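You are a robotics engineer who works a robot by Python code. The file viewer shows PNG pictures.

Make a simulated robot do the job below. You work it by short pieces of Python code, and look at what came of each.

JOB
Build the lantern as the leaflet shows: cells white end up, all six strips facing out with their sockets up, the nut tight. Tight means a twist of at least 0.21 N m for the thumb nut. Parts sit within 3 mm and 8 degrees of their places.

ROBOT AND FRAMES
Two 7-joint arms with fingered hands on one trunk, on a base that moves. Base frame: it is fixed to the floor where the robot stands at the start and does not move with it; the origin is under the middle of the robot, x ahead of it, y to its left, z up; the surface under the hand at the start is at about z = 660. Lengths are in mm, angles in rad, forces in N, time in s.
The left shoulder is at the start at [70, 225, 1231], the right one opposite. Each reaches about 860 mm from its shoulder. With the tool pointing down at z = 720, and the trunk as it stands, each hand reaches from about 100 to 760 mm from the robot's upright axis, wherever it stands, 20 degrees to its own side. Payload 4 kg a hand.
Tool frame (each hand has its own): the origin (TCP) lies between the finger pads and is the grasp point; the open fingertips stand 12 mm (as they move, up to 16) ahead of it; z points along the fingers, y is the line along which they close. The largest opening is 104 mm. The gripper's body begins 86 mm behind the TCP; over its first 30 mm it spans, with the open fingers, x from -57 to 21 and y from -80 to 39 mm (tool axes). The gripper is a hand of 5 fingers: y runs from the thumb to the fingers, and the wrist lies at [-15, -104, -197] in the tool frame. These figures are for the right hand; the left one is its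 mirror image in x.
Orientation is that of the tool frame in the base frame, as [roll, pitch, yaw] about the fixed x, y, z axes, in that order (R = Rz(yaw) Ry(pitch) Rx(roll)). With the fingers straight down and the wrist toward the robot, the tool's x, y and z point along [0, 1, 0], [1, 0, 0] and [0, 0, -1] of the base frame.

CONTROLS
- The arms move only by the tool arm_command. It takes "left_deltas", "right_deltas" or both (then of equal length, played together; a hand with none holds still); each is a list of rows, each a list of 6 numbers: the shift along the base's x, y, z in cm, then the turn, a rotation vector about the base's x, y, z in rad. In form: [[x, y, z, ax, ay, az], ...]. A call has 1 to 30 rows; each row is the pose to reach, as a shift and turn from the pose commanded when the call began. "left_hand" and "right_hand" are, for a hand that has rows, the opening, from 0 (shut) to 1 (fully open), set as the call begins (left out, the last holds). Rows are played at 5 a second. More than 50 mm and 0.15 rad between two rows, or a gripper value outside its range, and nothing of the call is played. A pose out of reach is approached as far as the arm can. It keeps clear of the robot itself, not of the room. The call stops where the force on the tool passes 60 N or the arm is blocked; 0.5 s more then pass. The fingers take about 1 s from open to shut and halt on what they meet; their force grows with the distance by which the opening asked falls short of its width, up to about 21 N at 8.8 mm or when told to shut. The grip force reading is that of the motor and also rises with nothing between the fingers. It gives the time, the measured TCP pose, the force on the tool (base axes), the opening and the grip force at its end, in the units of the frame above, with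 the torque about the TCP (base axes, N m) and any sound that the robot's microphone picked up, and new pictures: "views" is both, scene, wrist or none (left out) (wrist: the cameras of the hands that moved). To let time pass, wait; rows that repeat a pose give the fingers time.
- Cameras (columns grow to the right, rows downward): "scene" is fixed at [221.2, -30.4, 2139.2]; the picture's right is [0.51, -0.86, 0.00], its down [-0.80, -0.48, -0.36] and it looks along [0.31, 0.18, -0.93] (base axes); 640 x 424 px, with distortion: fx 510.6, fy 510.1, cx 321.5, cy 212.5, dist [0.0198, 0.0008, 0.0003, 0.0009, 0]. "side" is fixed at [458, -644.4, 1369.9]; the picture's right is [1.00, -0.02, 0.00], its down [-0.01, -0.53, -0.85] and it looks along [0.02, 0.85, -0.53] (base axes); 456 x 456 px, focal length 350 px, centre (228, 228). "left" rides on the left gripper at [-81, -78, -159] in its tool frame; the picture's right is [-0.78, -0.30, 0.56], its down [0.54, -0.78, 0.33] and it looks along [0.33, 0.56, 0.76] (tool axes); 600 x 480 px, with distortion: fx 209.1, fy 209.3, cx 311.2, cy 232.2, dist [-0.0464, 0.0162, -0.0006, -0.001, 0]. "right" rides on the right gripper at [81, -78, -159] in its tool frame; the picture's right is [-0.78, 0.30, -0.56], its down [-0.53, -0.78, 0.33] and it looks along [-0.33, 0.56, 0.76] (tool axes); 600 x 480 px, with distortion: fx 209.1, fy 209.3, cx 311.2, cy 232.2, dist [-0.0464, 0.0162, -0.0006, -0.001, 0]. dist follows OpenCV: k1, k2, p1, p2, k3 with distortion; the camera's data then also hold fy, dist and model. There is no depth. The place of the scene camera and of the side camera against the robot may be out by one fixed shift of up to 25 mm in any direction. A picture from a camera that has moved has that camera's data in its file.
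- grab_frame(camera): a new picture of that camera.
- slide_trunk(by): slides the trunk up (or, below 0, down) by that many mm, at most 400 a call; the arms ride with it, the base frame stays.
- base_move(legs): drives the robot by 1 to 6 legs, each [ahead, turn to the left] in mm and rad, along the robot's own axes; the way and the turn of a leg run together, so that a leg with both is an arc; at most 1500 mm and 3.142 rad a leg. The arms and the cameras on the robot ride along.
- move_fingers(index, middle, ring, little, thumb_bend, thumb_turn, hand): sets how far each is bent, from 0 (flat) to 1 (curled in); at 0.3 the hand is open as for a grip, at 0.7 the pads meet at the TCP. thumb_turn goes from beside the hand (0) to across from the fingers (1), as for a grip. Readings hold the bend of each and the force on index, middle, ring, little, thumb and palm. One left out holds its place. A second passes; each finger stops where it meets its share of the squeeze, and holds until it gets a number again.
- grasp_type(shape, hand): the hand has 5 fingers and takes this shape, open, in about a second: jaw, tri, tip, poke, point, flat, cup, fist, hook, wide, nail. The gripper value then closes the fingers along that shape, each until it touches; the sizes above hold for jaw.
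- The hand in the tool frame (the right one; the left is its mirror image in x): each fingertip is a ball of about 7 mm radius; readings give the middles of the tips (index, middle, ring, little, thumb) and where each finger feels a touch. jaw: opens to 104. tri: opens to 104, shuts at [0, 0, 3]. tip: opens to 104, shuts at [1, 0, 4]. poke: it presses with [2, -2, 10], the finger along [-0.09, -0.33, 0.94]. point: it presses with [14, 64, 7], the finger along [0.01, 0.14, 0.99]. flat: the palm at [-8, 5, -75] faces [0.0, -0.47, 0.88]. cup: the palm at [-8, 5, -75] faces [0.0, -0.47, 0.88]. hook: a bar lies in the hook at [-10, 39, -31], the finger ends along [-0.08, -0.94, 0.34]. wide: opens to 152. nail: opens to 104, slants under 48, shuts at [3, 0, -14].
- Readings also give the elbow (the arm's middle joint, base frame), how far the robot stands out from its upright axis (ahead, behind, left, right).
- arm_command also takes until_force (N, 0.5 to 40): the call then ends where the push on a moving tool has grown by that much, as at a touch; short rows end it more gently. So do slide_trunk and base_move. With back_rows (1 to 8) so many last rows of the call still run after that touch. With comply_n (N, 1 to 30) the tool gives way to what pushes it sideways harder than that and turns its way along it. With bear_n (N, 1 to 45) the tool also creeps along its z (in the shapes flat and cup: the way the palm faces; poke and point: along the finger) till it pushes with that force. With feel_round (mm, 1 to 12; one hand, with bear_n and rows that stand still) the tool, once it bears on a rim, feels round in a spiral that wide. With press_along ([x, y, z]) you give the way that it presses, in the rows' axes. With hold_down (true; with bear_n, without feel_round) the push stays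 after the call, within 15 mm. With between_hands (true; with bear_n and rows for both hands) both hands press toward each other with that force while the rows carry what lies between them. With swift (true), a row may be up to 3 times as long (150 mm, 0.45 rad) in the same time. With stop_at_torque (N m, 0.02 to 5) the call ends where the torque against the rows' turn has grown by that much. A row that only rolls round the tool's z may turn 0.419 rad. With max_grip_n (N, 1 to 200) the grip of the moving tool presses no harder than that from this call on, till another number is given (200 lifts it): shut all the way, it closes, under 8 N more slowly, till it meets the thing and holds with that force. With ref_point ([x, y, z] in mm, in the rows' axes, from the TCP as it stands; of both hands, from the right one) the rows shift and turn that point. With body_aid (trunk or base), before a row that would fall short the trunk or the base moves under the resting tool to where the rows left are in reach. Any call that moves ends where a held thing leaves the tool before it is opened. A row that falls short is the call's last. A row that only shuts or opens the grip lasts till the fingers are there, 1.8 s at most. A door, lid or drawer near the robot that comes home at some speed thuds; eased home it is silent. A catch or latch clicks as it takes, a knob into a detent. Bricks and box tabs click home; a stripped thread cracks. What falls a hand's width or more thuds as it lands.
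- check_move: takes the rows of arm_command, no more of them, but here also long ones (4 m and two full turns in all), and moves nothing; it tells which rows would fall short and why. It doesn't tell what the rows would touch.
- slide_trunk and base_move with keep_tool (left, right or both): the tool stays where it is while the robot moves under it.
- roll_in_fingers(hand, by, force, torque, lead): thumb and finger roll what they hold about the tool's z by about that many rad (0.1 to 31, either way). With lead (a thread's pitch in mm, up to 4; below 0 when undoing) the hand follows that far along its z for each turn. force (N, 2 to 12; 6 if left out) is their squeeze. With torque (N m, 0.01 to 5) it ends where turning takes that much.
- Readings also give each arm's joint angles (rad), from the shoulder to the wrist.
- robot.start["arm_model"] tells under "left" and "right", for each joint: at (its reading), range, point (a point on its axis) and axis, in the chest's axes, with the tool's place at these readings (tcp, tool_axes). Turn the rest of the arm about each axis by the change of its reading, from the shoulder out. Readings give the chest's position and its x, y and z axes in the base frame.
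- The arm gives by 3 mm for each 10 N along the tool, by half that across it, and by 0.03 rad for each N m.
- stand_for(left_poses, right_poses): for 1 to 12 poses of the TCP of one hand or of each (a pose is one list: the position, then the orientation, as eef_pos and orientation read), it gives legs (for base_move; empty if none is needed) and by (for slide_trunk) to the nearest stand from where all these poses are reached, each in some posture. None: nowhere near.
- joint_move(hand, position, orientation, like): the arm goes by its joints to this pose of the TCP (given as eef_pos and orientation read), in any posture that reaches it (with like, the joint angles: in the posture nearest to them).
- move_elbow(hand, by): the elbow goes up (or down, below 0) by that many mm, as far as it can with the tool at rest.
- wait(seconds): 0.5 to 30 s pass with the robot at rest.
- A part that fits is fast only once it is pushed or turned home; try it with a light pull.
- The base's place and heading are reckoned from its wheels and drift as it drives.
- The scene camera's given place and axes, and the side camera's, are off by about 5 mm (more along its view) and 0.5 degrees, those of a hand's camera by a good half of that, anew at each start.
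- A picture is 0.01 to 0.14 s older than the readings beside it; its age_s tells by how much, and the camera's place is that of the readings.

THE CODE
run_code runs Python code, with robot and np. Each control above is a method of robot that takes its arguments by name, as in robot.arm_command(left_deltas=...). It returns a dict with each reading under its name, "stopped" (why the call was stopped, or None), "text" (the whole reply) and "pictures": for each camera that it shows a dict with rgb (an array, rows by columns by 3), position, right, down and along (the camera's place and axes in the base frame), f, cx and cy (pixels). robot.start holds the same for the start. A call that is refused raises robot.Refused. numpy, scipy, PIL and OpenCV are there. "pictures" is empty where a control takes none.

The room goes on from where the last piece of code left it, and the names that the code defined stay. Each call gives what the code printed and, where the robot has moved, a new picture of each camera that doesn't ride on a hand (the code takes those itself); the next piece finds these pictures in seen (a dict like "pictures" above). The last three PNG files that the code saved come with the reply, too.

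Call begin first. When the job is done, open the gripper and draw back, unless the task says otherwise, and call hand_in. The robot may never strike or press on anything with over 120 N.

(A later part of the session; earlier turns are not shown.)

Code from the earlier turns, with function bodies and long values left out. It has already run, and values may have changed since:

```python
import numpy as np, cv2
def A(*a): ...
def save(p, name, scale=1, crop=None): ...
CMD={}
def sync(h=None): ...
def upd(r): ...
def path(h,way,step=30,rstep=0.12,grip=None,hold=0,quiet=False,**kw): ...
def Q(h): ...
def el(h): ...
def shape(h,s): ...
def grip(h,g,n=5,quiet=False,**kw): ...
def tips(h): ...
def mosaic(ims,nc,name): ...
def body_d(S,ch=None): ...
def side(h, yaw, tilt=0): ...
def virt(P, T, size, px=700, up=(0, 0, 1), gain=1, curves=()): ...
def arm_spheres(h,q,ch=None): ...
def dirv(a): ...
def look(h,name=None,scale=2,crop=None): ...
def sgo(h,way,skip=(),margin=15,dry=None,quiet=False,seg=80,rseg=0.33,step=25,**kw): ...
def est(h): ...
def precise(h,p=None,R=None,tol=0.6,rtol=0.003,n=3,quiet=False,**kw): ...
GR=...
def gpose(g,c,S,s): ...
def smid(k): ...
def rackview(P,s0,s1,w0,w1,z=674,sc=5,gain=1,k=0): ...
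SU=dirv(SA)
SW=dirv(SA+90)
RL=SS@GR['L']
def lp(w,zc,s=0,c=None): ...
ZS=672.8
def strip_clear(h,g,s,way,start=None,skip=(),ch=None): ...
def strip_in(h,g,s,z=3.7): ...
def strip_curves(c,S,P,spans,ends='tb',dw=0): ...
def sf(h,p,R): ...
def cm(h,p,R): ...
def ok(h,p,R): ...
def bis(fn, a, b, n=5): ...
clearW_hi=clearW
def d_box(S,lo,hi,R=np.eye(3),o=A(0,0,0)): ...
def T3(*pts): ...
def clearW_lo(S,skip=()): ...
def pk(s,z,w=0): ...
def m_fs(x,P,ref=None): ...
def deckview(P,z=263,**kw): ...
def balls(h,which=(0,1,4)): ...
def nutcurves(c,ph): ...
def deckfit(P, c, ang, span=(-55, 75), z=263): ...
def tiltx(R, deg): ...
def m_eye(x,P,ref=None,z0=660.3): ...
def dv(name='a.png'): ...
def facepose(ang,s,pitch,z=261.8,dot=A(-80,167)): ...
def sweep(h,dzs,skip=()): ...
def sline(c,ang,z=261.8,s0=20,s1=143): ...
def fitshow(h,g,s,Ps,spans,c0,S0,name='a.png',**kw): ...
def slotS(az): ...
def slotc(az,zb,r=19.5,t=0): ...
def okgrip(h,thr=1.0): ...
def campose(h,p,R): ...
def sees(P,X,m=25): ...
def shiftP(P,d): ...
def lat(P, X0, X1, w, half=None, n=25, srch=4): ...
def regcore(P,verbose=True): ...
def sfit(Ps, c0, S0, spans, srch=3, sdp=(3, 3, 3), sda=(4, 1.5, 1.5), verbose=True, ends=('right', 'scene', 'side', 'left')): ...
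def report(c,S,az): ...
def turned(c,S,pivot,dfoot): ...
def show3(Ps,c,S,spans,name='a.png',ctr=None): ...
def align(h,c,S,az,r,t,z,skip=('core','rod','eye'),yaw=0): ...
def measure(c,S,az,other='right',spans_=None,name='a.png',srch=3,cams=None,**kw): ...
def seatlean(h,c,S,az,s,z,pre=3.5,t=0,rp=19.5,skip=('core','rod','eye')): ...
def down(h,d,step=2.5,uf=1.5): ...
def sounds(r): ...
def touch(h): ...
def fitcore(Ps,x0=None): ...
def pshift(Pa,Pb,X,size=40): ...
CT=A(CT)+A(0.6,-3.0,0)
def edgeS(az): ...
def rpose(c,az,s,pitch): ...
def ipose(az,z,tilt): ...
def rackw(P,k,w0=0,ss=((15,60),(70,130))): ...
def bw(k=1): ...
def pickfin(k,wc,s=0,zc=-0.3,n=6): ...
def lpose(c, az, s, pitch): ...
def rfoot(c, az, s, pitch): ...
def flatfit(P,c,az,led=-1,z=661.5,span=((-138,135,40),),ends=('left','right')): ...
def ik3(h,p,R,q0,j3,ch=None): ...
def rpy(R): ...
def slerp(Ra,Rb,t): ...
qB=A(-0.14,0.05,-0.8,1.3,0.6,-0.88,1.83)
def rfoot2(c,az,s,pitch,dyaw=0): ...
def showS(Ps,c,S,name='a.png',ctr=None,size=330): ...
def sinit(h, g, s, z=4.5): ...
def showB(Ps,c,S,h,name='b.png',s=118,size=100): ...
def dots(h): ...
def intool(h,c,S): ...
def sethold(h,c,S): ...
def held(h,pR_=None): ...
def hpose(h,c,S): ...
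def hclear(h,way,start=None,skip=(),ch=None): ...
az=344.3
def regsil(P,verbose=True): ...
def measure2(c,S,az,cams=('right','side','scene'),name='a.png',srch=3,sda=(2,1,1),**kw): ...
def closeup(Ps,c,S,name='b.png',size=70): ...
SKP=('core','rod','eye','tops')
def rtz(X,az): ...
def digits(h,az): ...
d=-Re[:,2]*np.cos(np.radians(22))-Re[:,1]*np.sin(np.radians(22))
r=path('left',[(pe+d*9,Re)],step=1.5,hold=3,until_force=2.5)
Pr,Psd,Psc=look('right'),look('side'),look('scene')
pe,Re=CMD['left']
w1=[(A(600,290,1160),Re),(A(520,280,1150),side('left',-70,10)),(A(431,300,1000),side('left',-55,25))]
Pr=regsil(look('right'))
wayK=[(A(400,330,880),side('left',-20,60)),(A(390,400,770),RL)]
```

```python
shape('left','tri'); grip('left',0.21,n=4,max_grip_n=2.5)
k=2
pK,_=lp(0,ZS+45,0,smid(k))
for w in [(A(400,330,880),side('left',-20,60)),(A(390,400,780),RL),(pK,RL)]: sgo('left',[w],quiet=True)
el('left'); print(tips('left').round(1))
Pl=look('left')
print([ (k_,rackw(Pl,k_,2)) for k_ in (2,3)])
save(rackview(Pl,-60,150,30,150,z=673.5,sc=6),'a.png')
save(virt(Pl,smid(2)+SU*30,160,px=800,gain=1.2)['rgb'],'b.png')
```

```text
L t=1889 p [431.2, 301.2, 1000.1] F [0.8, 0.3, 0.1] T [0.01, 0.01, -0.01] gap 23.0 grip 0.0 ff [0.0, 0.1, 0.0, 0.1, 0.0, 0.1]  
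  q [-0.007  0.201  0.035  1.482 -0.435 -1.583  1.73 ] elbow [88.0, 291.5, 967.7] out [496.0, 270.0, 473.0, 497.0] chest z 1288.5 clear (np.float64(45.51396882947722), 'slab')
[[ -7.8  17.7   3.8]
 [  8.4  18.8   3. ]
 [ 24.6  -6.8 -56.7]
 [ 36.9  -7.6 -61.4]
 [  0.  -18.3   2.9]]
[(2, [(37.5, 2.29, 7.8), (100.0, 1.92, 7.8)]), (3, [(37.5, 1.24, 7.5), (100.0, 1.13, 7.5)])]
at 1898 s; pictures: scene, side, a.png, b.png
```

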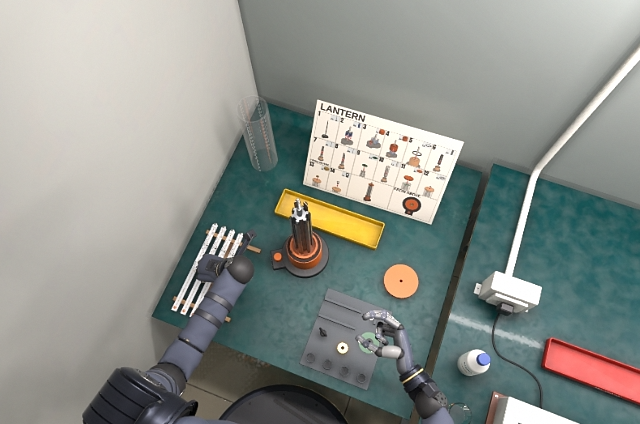

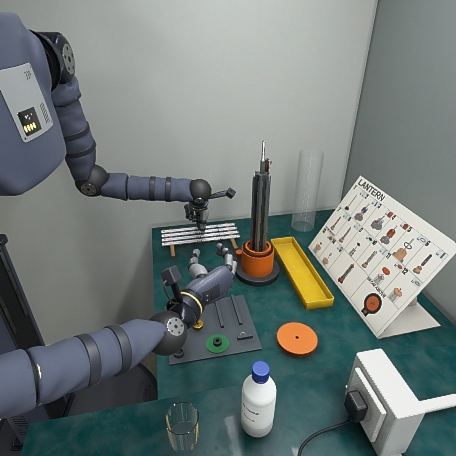

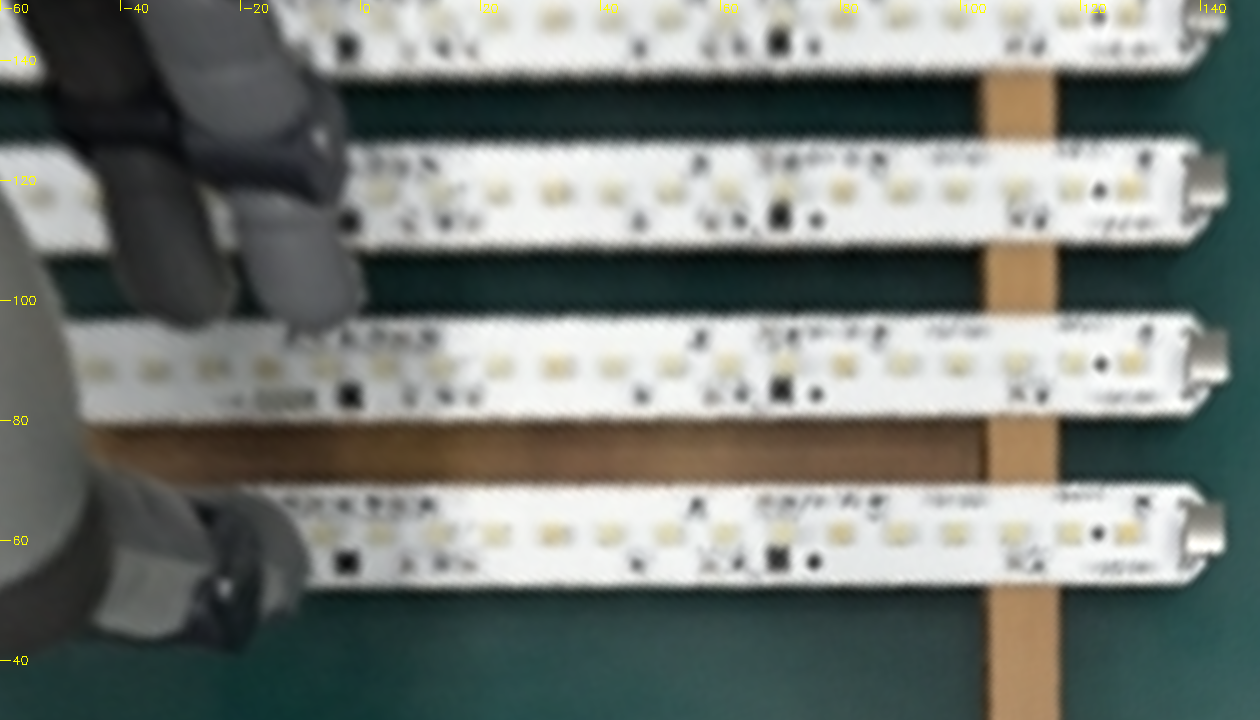

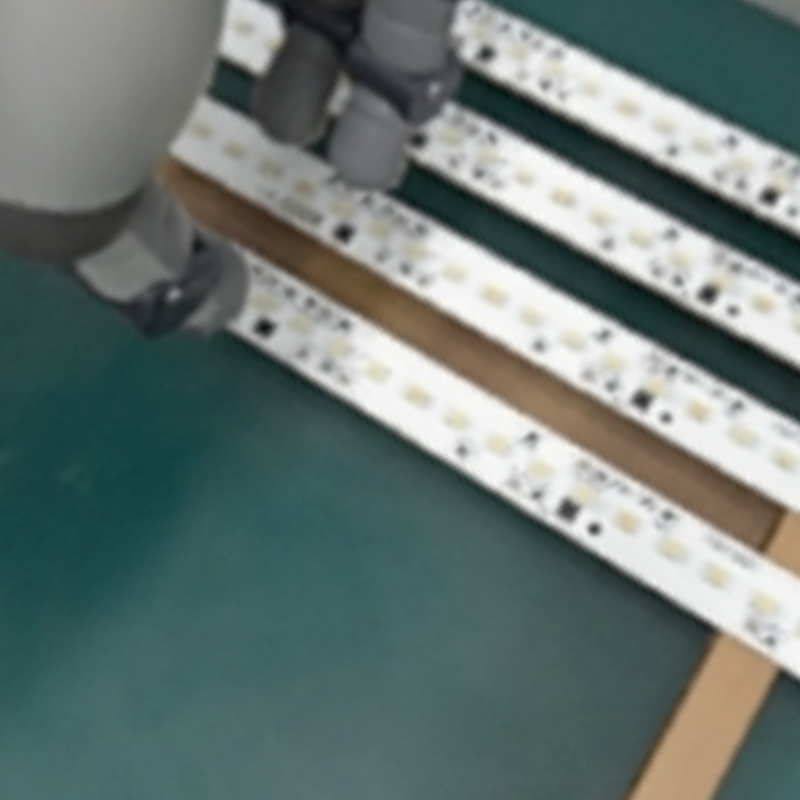

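```python
clearW=clearW_hi
def rack_push(k,push=13):
    Pl=look('left'); w2=np.mean([x[1] for x in rackw(Pl,k,2)][:1]); w3=np.mean([x[1] for x in rackw(Pl,k+1,2)][:1]) if k<5 else w2+6
    wg=(w2+w3+29)/2; T=tips('left'); fy=(T[0,1]+T[1,1])/2; print('w2 %.1f w3 %.1f gap centre %.1f fy %.1f'%(w2,w3,wg,fy))
    p,R=lp(wg-fy,ZS+16,0,smid(k)); precise('left',p,R,skip=('table','slab'),tol=0.35); print(bw(k))
    pe,Re=CMD['left']; r=path('left',[(pe+A(0,0,-10.5),Re)],step=1.5,hold=2,until_force=2,quiet=True); print(bw(k),touch('left')[0],r['stopped'])
    return w2
w2=rack_push(2)
Pl=look('left')
save(virt(Pl,smid(2)+SU*10,90,px=800,gain=1.2,curves=dots('left'))['rgb'],'b.png')
```

```text
w2 2.3 w3 1.2 gap centre 16.3 fy 18.2
precise left 2 [388.8 413.2 692.3] err [-0.06 -0.38  0.72] [-0.15  0.03 -0.38]
[(15.3, 16.4), (16.5, 17.2), (-20.6, 17.4)]
[(15.4, 5.2), (16.6, 6.1), (-20.6, 6.2)] [0.1, 0.0, 0.0, 0.0, 0.1, 0.0] None
at 1903 s; pictures: scene, side, b.png
```

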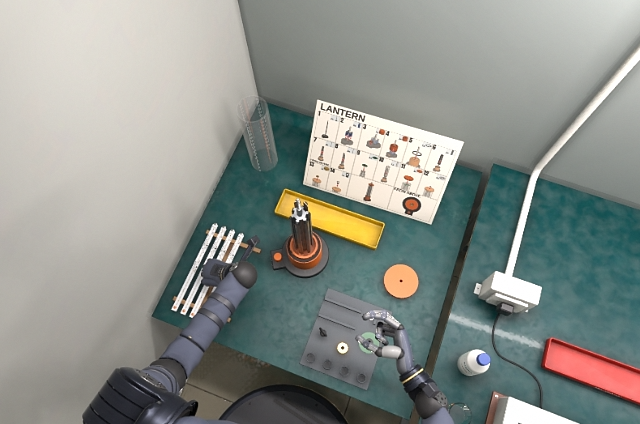

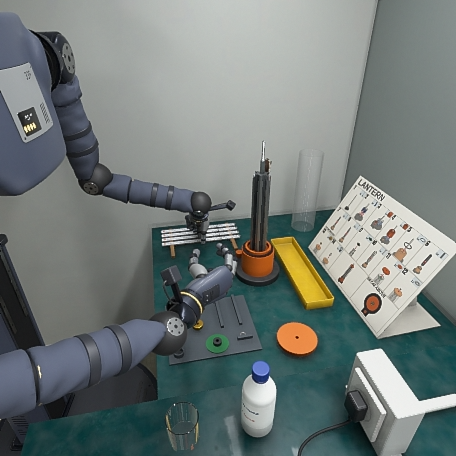

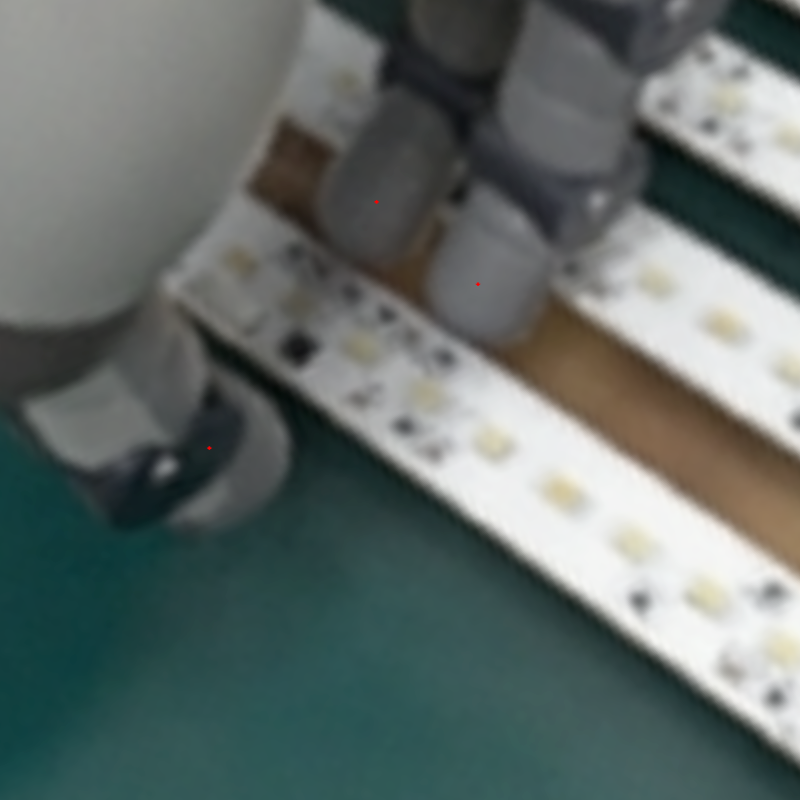

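```python
def rack_slide(k,push):
    pe,Re=CMD['left']
    r=path('left',[(pe-SW*3+A(0,0,-2.3),Re),(pe-SW*push+A(0,0,-2.8),Re)],step=1.5,hold=2,until_force=2.5,quiet=True); print(bw(k),touch('left')[0],r['stopped'])
    wf=np.mean([b[0] for b in bw(k)[:2]])
    pe,Re=CMD['left']; path('left',[(pe+SW*3,Re)],step=1.5,hold=2,quiet=True)
    Pl=look('left'); ww=rackw(Pl,k,wf-14.3); print(wf-14.3,ww)
    save(virt(Pl,smid(k)+SU*10-SW*10,110,px=800,gain=1.2,curves=dots('left'))['rgb'],'b.png')
    sl=(ww[1][1]-ww[0][1])/(ww[1][0]-ww[0][0]); return ww[0][1]-sl*ww[0][0],np.degrees(sl)
wc,da=rack_slide(2,16); print(wc,da)
```

```text
[(-0.6, 2.7), (0.6, 3.5), (-36.6, 3.7)] [0.0, 0.0, 0.0, 0.2, 0.0, 0.0] None
-14.3 [(37.5, -15.81, 7.6), (100.0, -17.45, 7.6)]
-14.826 -1.5034412544232791
at 1907 s; pictures: scene, side, b.png
```

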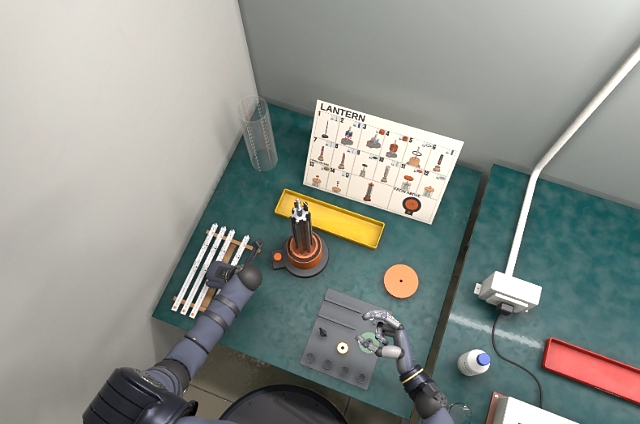

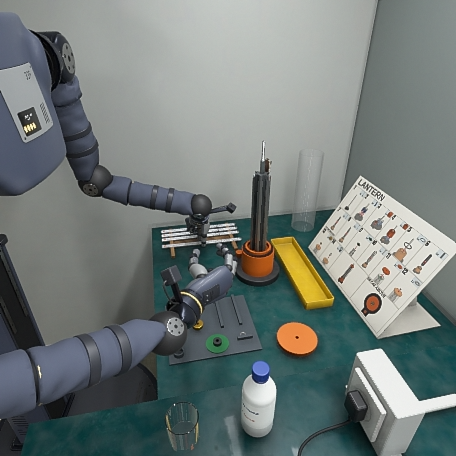

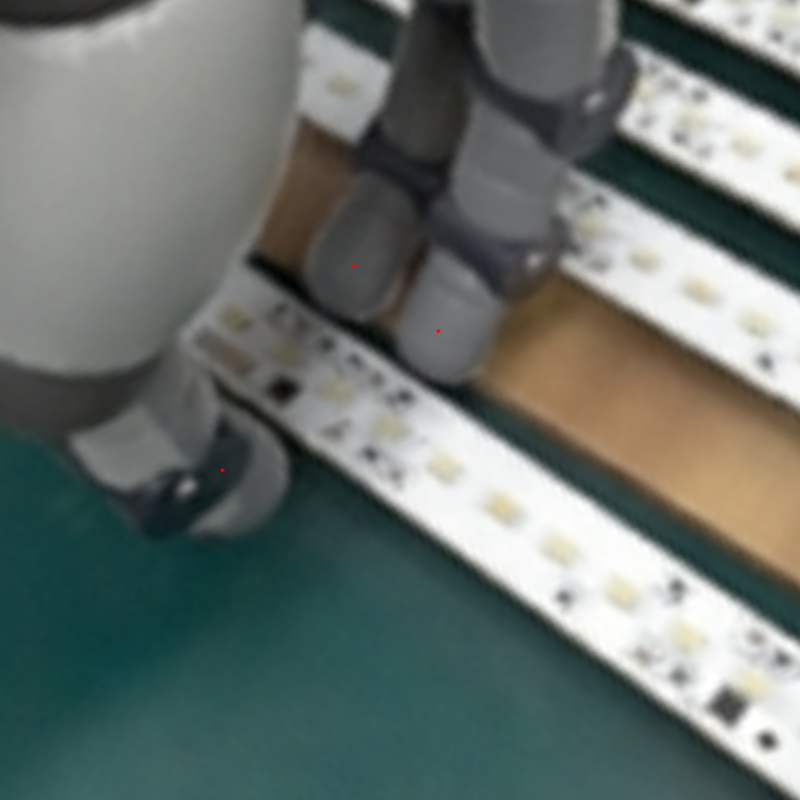

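```python
pe,Re=CMD['left']; r=path('left',[(pe+A(0,0,-3),Re)],step=1,hold=2,until_force=2,quiet=True); print(bw(2),touch('left')[0],r['stopped'])
assert max(touch('left')[0])<0.6
pickfin(2,wc,n=2.5)
Pl=look('left'); Psd=look('side')
mosaic([virt(Pl,est('left')[0]+SU*40,200,px=700,gain=1.2)['rgb'],virt(Psd,est('left')[0],340,px=700,gain=1.2)['rgb']],2,'b.png')
```

```text
[(2.8, 0.4), (4.0, 1.2), (-33.1, 1.4)] [0.0, 0.1, 0.0, 0.0, 0.0, 0.0] None
precise left 2 [391.3 399.9 676.4] err [-0.35 -0.22  1.03] [-0.12  0.09  0.12]
before closing [(2.1, 0.8), (3.1, 1.6), (-34.0, 1.8)]
L t=1912 p [390.5, 399.8, 677.2] F [0.0, 0.0, 0.4] T [-0.01, 0.0, 0.01] gap 10.8 grip 2.4 ff [2.0, 1.0, 0.1, 0.0, 3.0, 0.1]  
[[2.0, 1.0, 0.1, 0.0, 3.0, 0.1], [[-9.5, 11.7, 4.4], [7.5, 12.3, 4.2], [24.9, -7.1, -59.8], [35.5, -8.1, -65.5], [-0.3, -16.3, 3.1]], [[-8.4, 5.7, 3.6], [9.0, 6.7, 4.5], None, None, [-0.2, -9.5, 3.6]]]
L t=1914 p [391.5, 399.4, 684.6] F [-0.5, 0.3, 0.6] T [0.02, 0.0, 0.02] gap 11.0 grip 2.3 ff [2.0, 0.9, 0.1, 0.1, 2.9, 0.1]  
[[2.0, 0.9, 0.1, 0.1, 2.9, 0.1], [[-9.5, 11.7, 4.4], [7.5, 12.3, 4.2], [24.9, -7.1, -59.8], [35.5, -8.1, -65.5], [-1.5, -16.3, 4.0]], [[-9.6, 6.5, 3.9], [8.2, 6.5, 3.7], None, None, [-1.4, -10.5, 2.7]]]
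at 1914 s; pictures: scene, side, b.png
```

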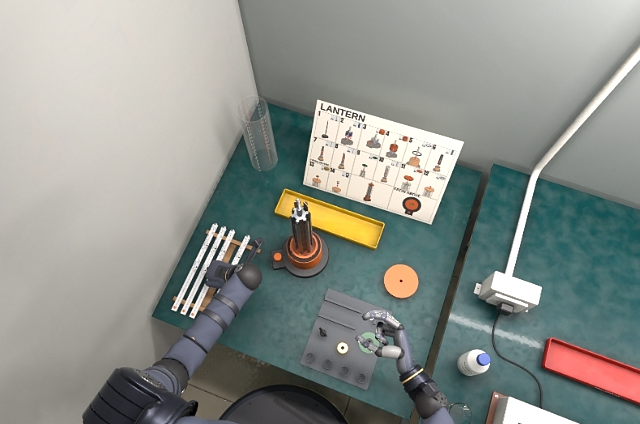

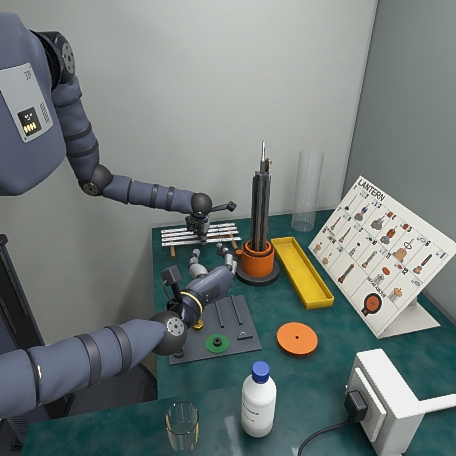

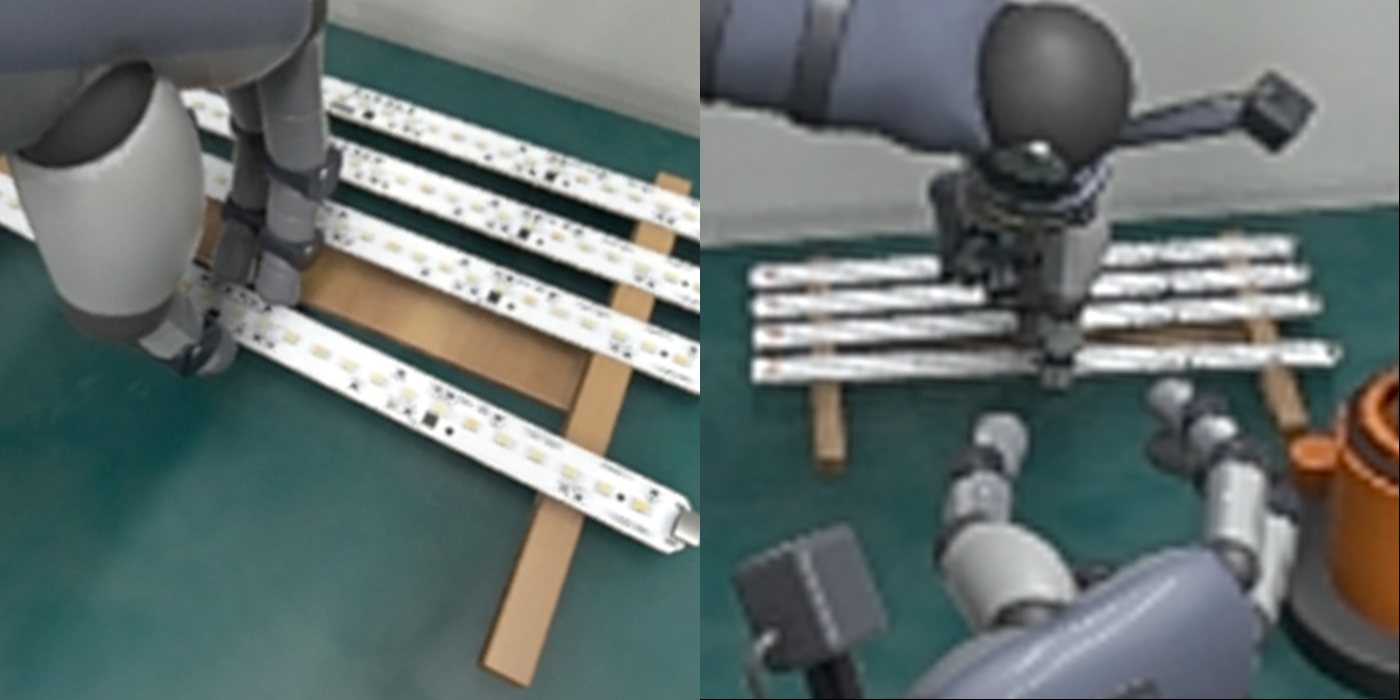

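```python
def tolane(h='left'):
    pe,Re=CMD[h]; z=pe[2]
    way=[(pe-SW*25-SU*25,Re),(A(335,330,z),Re),(A(312,260,z),Re),(A(306.5,192.5,z),Re)]
    print(strip_clear(h,'L',0,way,skip=('table','slab')))
    res=sgo(h,way,skip=('table',),dry=(Q(h),CMD[h],None))
    return way
way=tolane()
for w in way:
    sgo('left',[w],skip=('table',),step=6,quiet=True); print(touch('left')[0],Q('left').round(2))
    assert touch('left')[0][4]>1.5
Pl=look('left'); Psd=look('side')
mosaic([virt(Pl,est('left')[0]+SU*40,200,px=700,gain=1.2)['rgb'],virt(look('scene'),est('left')[0],340,px=700,gain=1.2)['rgb']],2,'b.png')
```

```text
(39.2, 'knob')
dry [306. 192. 683.] (75.7, 'core') 0 elbow moves [] [-0.18 -0.09 -0.33  1.51 -0.7  -1.7   2.11] elbow [ 29. 189. 964.] arm/body 136 4
[2.0, 1.0, 0.0, 0.1, 3.0, 0.0] [-0.04  0.21 -0.14  1.43 -0.4  -1.58  1.93]
[2.0, 1.2, 0.1, 0.0, 2.9, 0.0] [-0.13  0.22 -0.24  1.53 -0.4  -1.65  2.03]
[1.9, 1.1, 0.1, 0.0, 2.9, 0.1] [-0.15  0.15 -0.38  1.57 -0.46 -1.74  2.15]
[1.9, 1.1, 0.1, 0.0, 3.0, 0.1] [-0.13  0.03 -0.47  1.51 -0.54 -1.79  2.23]
at 1924 s; pictures: scene, side, b.png
```

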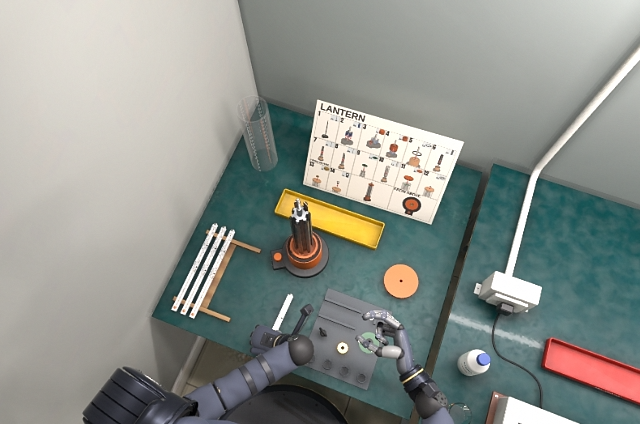

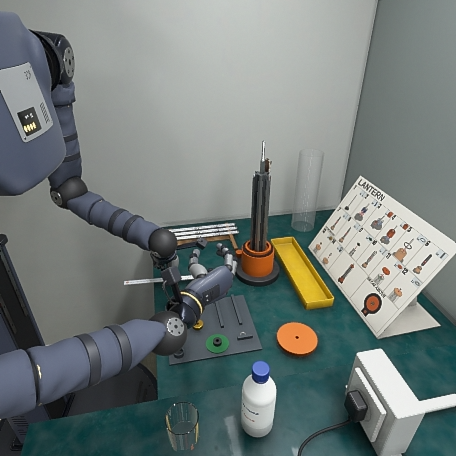

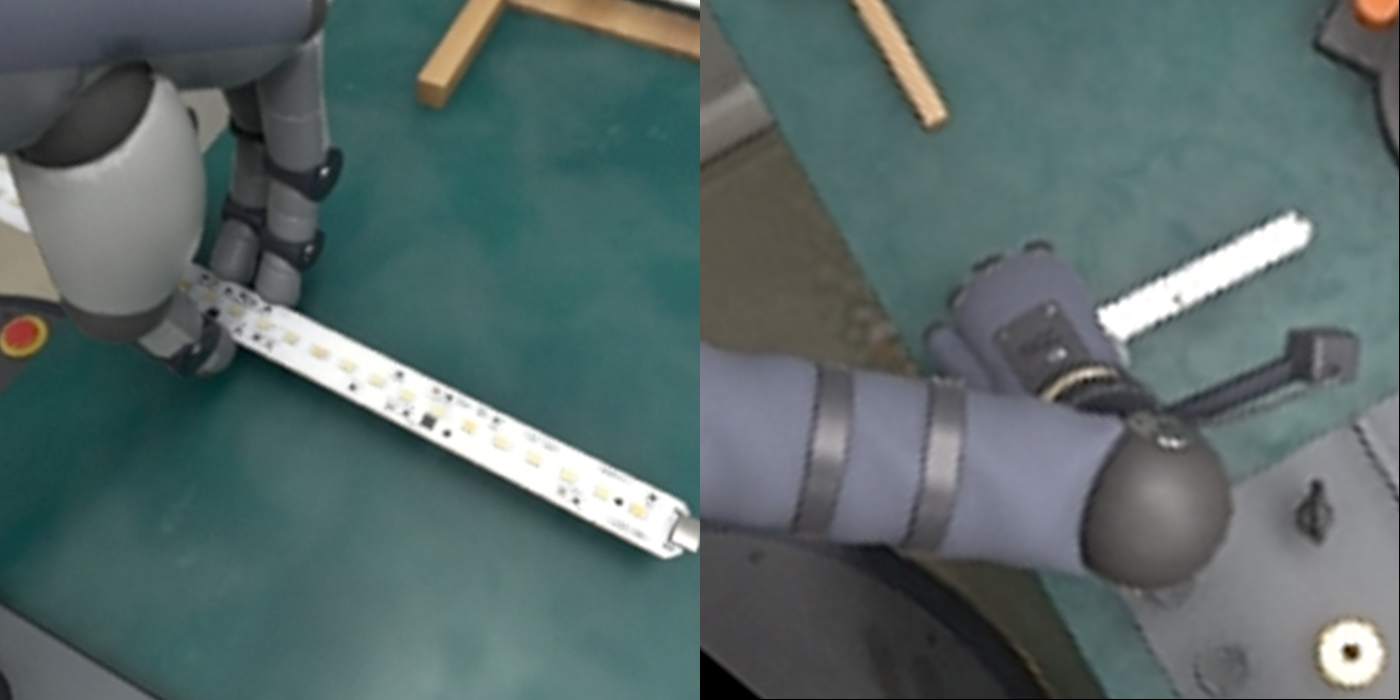

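```python
def lay():
    pe,Re=CMD['left']; z=est('left')[0][2]
    r=path('left',[(pe+A(0,0,673.2-z),Re)],step=1.5,hold=2,until_force=2); 
    r=grip('left',0.24,n=5); print(sounds(r))
    pe,Re=CMD['left']; path('left',[(pe+A(0,0,20),Re)],step=4,quiet=True); c0=est('left')[0]
    sgo('left',[(pe+A(0,20,80),Re)],skip=('table',),quiet=True)
    Pl=look('left'); c,S=flatfit(Pl,c0,9.5,led=1,z=662,span=((10,135,30),),ends=())
    mosaic([virt(Pl,c+SU*40,250,px=700,gain=1.2,curves=strip_curves(c,S,Pl,((-138,135,40),),'tb'))['rgb']],1,'b.png')
    return c,S
cLn,SLn=lay()
wayS=[(A(370,300,860),side('left',-15,65)),(A(431,300,1000),side('left',-55,25))]
for w in wayS: sgo('left',[w],quiet=True)
el('left')
Psc=look('scene')
cLs,SLs=flatfit(Psc,cLn,np.degrees(np.arctan2(SLn[1,0],SLn[0,0])),led=1,z=662,ends=('scene',))
save(virt(Psc,cLs,330,px=800,curves=strip_curves(cLs,SLs,Psc,((-138,135,40),),'b'))['rgb'],'a.png')
```

```text
L t=1926 p [305.9, 191.3, 672.4] F [-0.7, -0.6, 0.9] T [-0.03, 0.01, 0.0] gap 10.9 grip 2.8 ff [2.0, 1.2, 0.0, 0.0, 3.6, 0.0] STOP: stopped in row 10 (left hand): the force on the tool changed by as much as was asked; the commanded pose now lies on the row's line, as far along as the tool got 
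L t=1928 p [305.7, 191.3, 672.4] F [-0.3, -0.5, 0.4] T [-0.04, 0.01, 0.03] gap 23.4 grip 0.0 ff [0.0, 0.0, 0.0, 0.0, 0.3, 0.0]  
[]
strip centre [307.  192.5 662. ] az 7.8
  q [-0.497  0.354  0.44   2.21   1.091 -0.709  0.707] elbow [-59.3, 346.4, 1009.4] out [496.0, 270.0, 451.0, 497.0] chest z 1288.9 clear (np.float64(75.60488860847477), 'lwall')
strip centre [305.2 190.9 662. ] az 7.7
at 1940 s; pictures: scene, side, b.png, a.png
```

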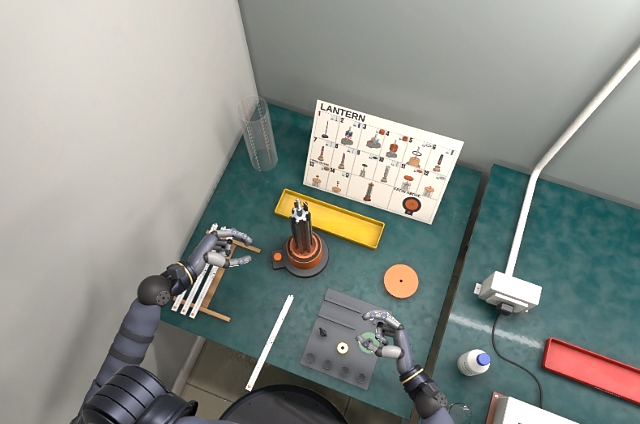

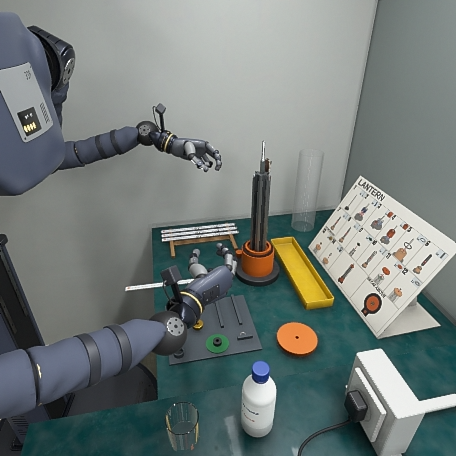

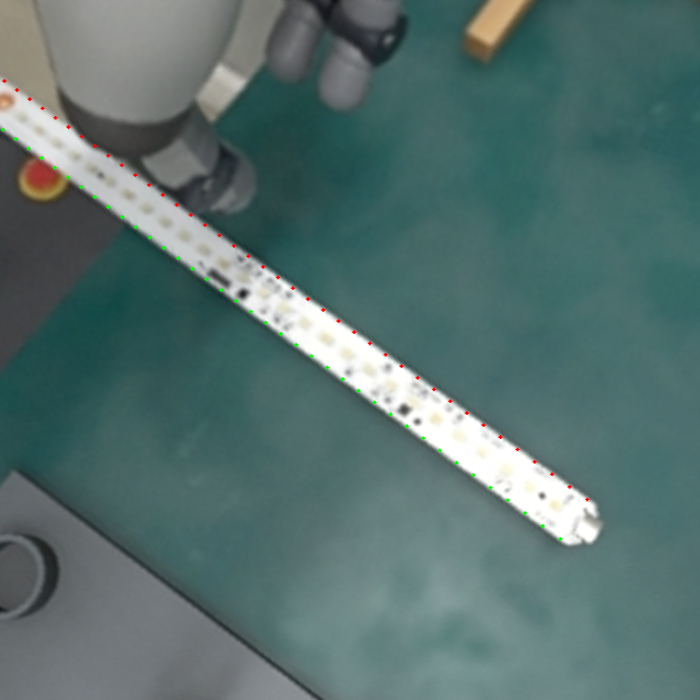

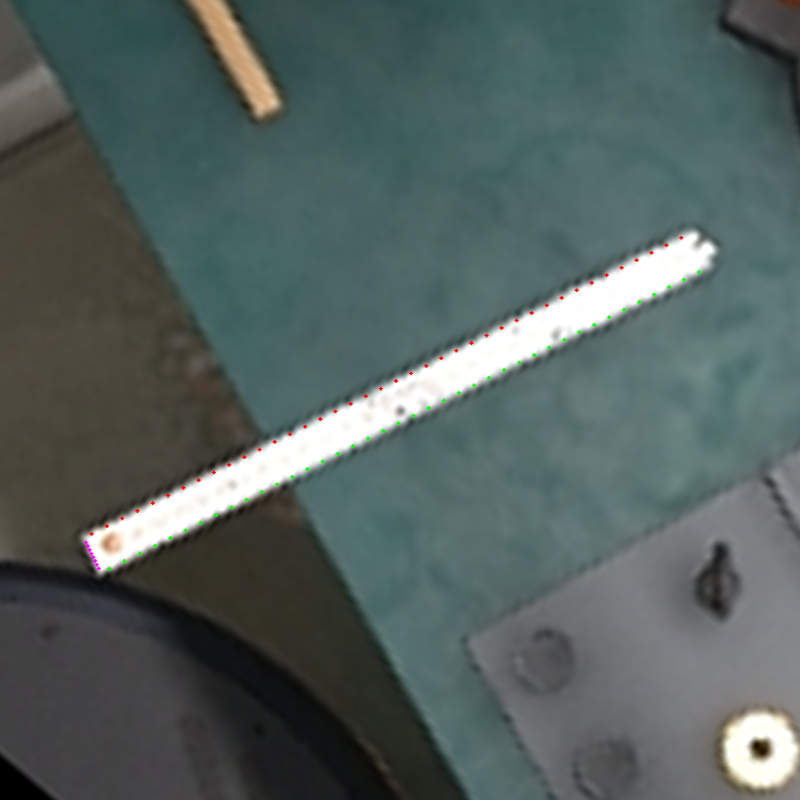

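```python
clearW=clearW_lo
def jcheck(h,q1,n=12):
    q0=Q(h); m=(1e9,'')
    for t in np.linspace(0,1,n+1):
        S,p,R=arm_spheres(h,q0*(1-t)+q1*t); m=min(m,clearW(S),(body_d(S),'body'),key=lambda x:x[0])
    return m
def rpre(c,az_):
    pR,RR0=rfoot2((c[0],c[1],661),az_,-111,12,0)
    preR=pR-RR0[:,2]*35; pUp=preR+A(-5,-10,70)
    qU,e=ik3('right',pUp,RR0,qB,-1.3); m=jcheck('right',qU); print(qU.round(2),m)
    assert m[0]>30 and e<1e-4
    r=upd(robot.joint_move(hand='right',position=[float(v) for v in pUp],orientation=rpy(RR0),like=[float(v) for v in qU]))
    print(r['stopped']); sync('right')
    sgo('right',[(preR,RR0)],margin=12)
def rmeas(c,S):
    P=look('right'); Psc=look('scene')
    spp={'right':((-138,135,40),),'scene':((-138,135,40),)}
    c2,S2=sfit([P,Psc],c,S,spp,srch=4,sdp=(4,3,1.5),sda=(2,0.4,2),ends=('right','scene'))
    print(c2.round(1),S2[:,0].round(3),S2[:,2].round(3),'foot',(c2-S2[:,0]*141.7).round(1))
    mosaic([virt(p_,c2-S2[:,0]*90,150,px=640,gain=1.0,curves=strip_curves(c2,S2,p_,((-138,135,40),),'b'))['rgb'] for p_ in (P,Psc)],2,'a.png')
    return c2,S2
rpre(cLs,7.7)
c2,S2=rmeas(cLs,SLs)
```

```text
[ 0.11  0.36 -1.3   1.64  0.65 -0.71  2.45] (np.float64(15.303239841713726), 'mat')
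Traceback (most recent call last):
  File "code366", line 22, in <module>
    rpre(cLs,7.7)
    ~~~~^^^^^^^^^
  File "code366", line 11, in rpre
    assert m[0]>30 and e<1e-4
           ^^^^^^^^^^^^^^^^^^
AssertionError
at 1940 s; pictures: none, as the robot has not moved
```

```python
def rpre(c,az_):
    pR,RR0=rfoot2((c[0],c[1],661),az_,-111,12,0)
    preR=pR-RR0[:,2]*35; pUp=preR+A(-5,-10,75)
    Ru=side('right',100,0)
    way=[(A(390,50,880),Ru),(A(295,95,825),slerp(Ru,RR0,0.5)),(pUp,RR0),(preR,RR0)]
    res=sgo('right',way,dry=(Q('right'),CMD['right'],None))
    assert res[3][0]>15 and res[0][5]<-0.3
    for w in way: sgo('right',[w],margin=12,quiet=True); print(Q('right').round(2))
    el('right')
rpre(cLs,7.7)
c2,S2=rmeas(cLs,SLs)
```

```text
dry [200. 139. 669.] (30.0, 'slab') 0.0 elbow moves [-7] [ 0.29  0.26 -1.59  1.31  0.8  -0.41  2.49] elbow [ 163. -292.  979.] arm/body 116 72
[ 0.12  0.47 -0.91  1.49 -0.35  0.48  2.27]
[ 0.24  0.56 -1.36  1.78 -0.03 -0.25  2.62]
[ 0.23  0.4  -1.46  1.66  0.63 -0.62  2.61]
[ 0.28  0.27 -1.57  1.3   0.84 -0.4   2.43]
  q [ 0.278  0.267 -1.567  1.302  0.843 -0.401  2.429] elbow [160.7, -293.8, 978.1] out [466.0, 270.0, 451.0, 358.0] chest z 1290.2 clear (np.float64(30.61577720808902), 'slab')
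fit [-0.32  0.14 -2.5  -3.51 -1.55 -0.2   0.01  0.43] n 171 med px 0.01
[304.8 190.6 663.4] [0.991 0.131 0.027] [-0.035  0.057  0.998] foot [164.4 172.1 659.5]
at 1949 s; pictures: scene, side, a.png
```

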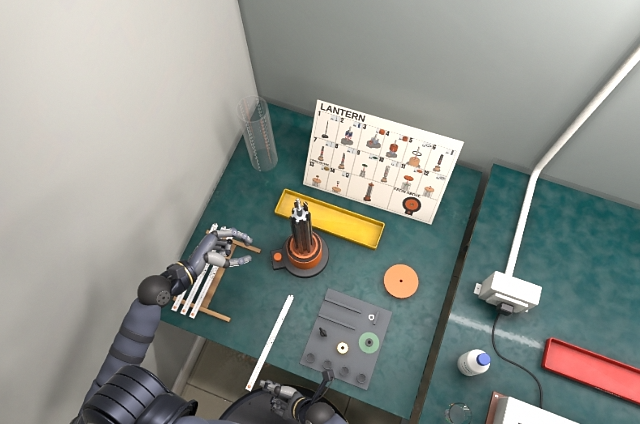

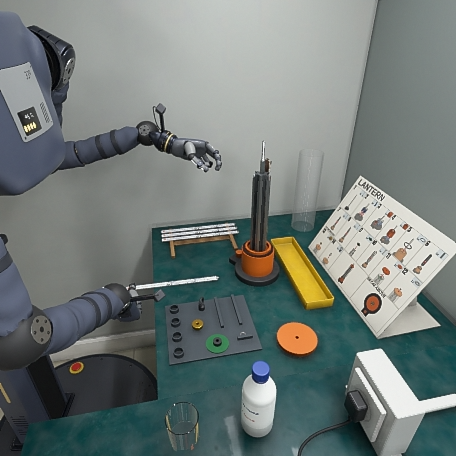

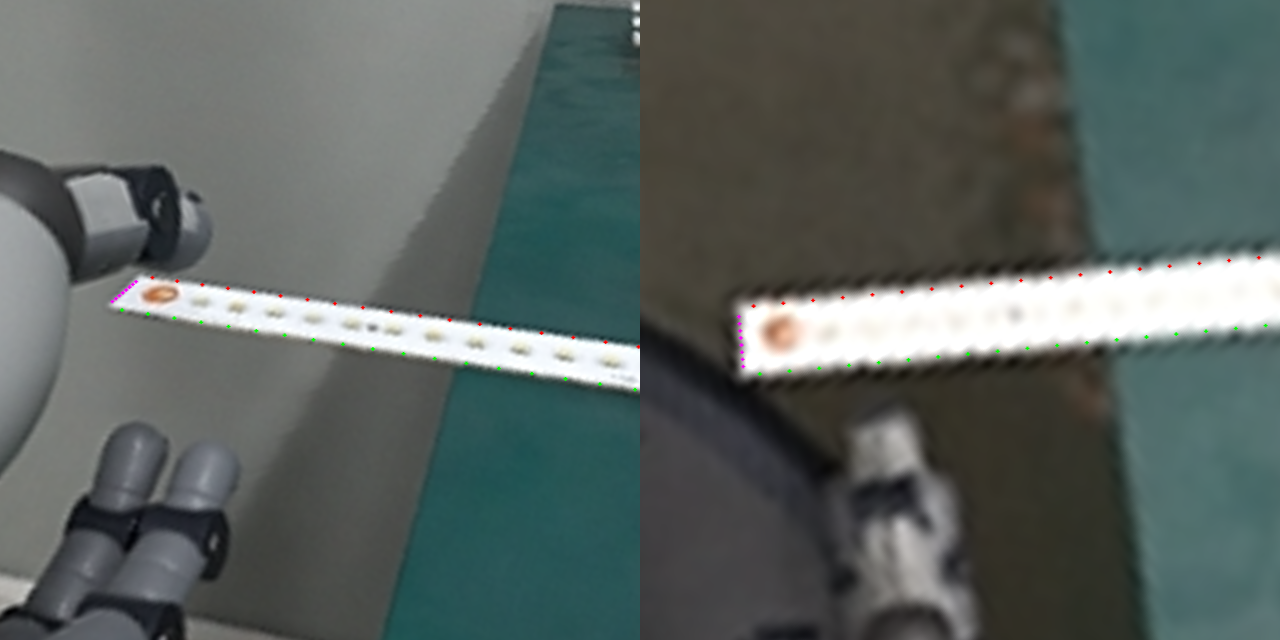

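```python
def rgrab(c2,S2,g):
    az2=np.degrees(np.arctan2(S2[1,0],S2[0,0])); cg=c2+S2[:,0]*-110
    pR,RR0=rfoot2((c2[0],c2[1],cg[2]-0.8),az2,-110,12,0); pR=pR+dirv(az2+90)*2.3
    precise('right',pR,RR0,margin=10,step=10)
    grip('right',0.15,n=4,max_grip_n=6,quiet=True)
    grip('right',0.0,n=8,max_grip_n=6); print(touch('right'))
    P4=look('right'); Psc=look('scene')
    c4,S4=sfit([P4],c2,S2,{'right':((-95,110,40),)},srch=3,sdp=(0.1,3,1),sda=(4,1,2),ends=(),verbose=False)
    intool('right',c4,S4)
    mosaic([virt(p_,cg,120,px=640,gain=1.0,curves=strip_curves(c4,S4,p_,((-138,135,40),),'b')+dots('right'))['rgb'] for p_ in (P4,Psc)],2,'a.png')
    return c4,S4
c4,S4=rgrab(c2,S2,'I_face')
```

```text
precise right 2 [196.  174.9 660.3] err [-0.66 -0.04 -0.58] [-0.04  0.36 -0.01]
R t=1956 p [195.0, 175.2, 659.4] F [-0.1, -0.7, -0.1] T [0.0, -0.02, -0.01] gap 0.0 grip 6.1 ff [3.4, 3.3, 0.0, 0.0, 6.8, 0.0]  
[[3.4, 3.3, 0.0, 0.0, 6.8, 0.0], [[9.6, 3.6, 4.8], [-7.5, 6.6, 3.8], [-24.9, -5.5, -64.1], [-36.7, -5.9, -68.7], [-0.3, -7.1, 2.9]], [[8.9, 0.3, 4.1], [-8.2, 0.4, 3.2], None, None, [-0.4, -1.9, 4.2]]]
right s -113.3 strip in tool [-6.1 -6.5 -9.2] u [ 0.877 -0.221 -0.427] n [-0.18  -0.975  0.133]
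at 1956 s; pictures: scene, side, a.png
```

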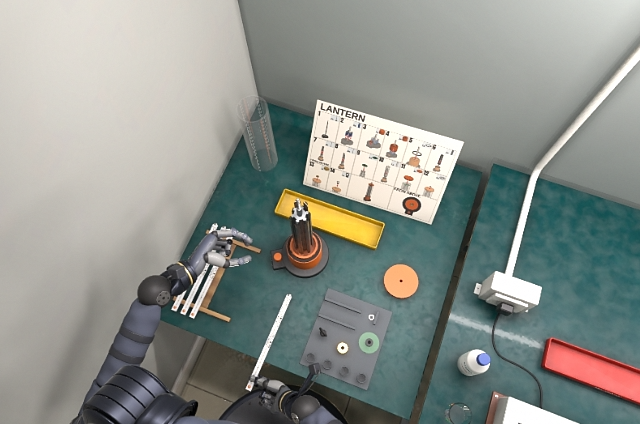

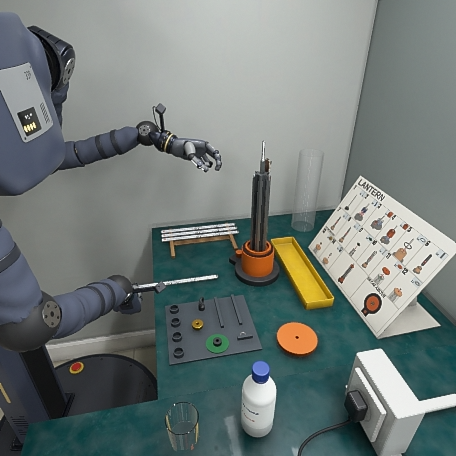

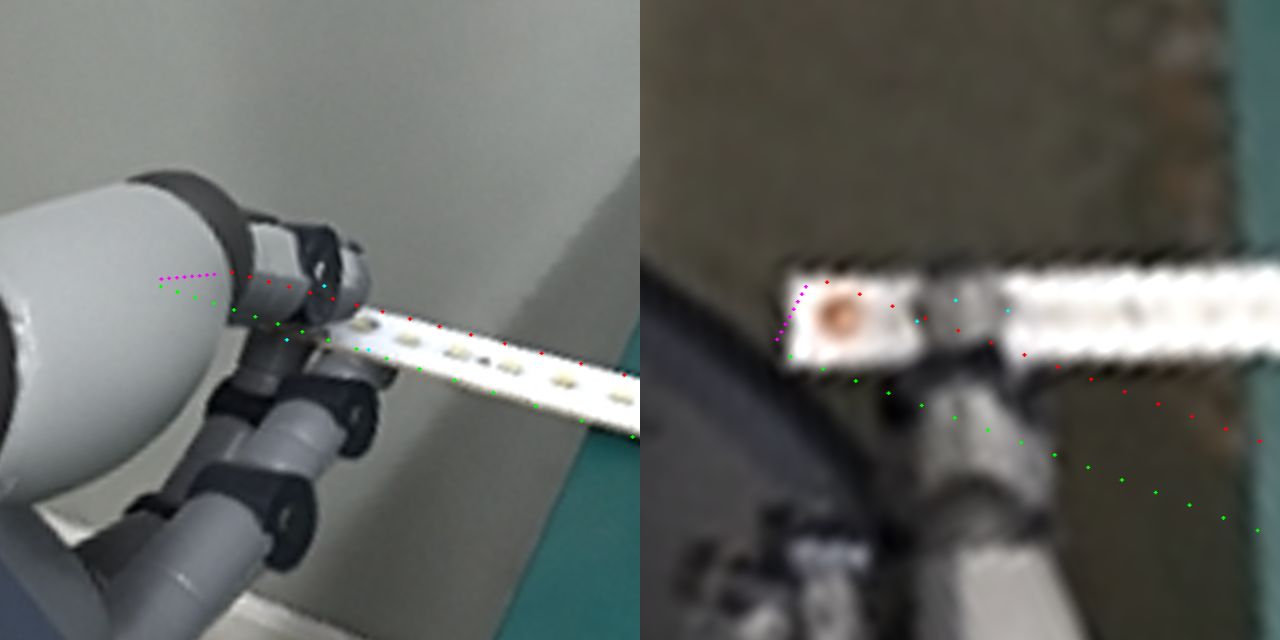

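```python
GR['N_faceB']=np.array([[1.,0,0],[0,0,1],[0,-1,0]])
def standup(zd=105,P_=(400,90,850)):
    pe,Re=CMD['right']
    path('right',[(pe+A(0,0,12),Re)],step=2,hold=1,quiet=True); print(touch('right'))
    assert touch('right')[0][4]>3
    pe,Re=CMD['right']; Rup=side('right',zd,0)
    wayU=[(pe+A(0,-10,70),Re),(A(300,110,810),slerp(Re,Rup,0.5)),(A(*P_),Rup)]
    print(strip_clear('right','N_face',-110,wayU[1:],start=wayU[0]))
    sgo('right',wayU,dry=(Q('right'),CMD['right'],None))
    for w in wayU:
        sgo('right',[w],step=15,quiet=True)
        print(Q('right').round(2),touch('right')[0])
        assert touch('right')[0][4]>3
    print(touch('right'))
standup()
grip('left',0.35,n=3,max_grip_n=7,quiet=True)
c0,S0=strip_in('right','N_faceB',-110,4)
pL,RLh=gpose('I_face',c0,S0,118)
for w in [(A(415,230,1060),side('left',-65,10)),(pL-RLh[:,2]*55,RLh)]: sgo('left',[w],quiet=True)
Pl=look('left'); Pr=look('right'); Psd=look('side'); Psc=look('scene')
showS([Pl,Pr,Psd,Psc],c0,S0)
```

```text
[[3.8, 3.0, 0.0, 0.1, 6.8, 0.1], [[9.6, 3.6, 4.8], [-7.5, 6.6, 3.8], [-25.0, -4.8, -65.9], [-36.4, -5.9, -70.4], [-0.3, -7.1, 2.9]], [[9.1, -0.4, 3.4], [-8.3, 0.1, 2.6], None, None, [0.2, -1.9, 3.5]]]
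(71.0, 'housing')
dry [400.  90. 850.] (30.4, 'slab') 0.0 elbow moves [] [ 0.31  0.37 -1.14  1.25 -0.09  0.55  2.09] elbow [ 174. -329.  992.] arm/body 80 129
[ 0.19  0.28 -1.41  1.58  0.6  -0.69  2.6 ] [3.9, 2.5, 0.0, 0.0, 6.4, 0.1]
[ 0.23  0.49 -1.33  1.69  0.26 -0.22  2.31] [4.2, 2.7, 0.1, 0.1, 6.9, 0.0]
[ 0.33  0.39 -1.19  1.26 -0.01  0.55  2.04] [3.7, 3.4, 0.1, 0.0, 6.9, 0.1]
[[3.7, 3.4, 0.1, 0.0, 6.9, 0.1], [[9.2, 4.9, 3.8], [-8.5, 4.8, 4.1], [-25.0, -4.8, -65.9], [-36.7, -5.9, -71.4], [0.3, -9.0, 3.6]], [[9.3, -0.7, 4.8], [-9.3, -0.6, 3.3], None, None, [0.0, -2.1, 3.8]]]
at 1970 s; pictures: scene, side, a.png
```

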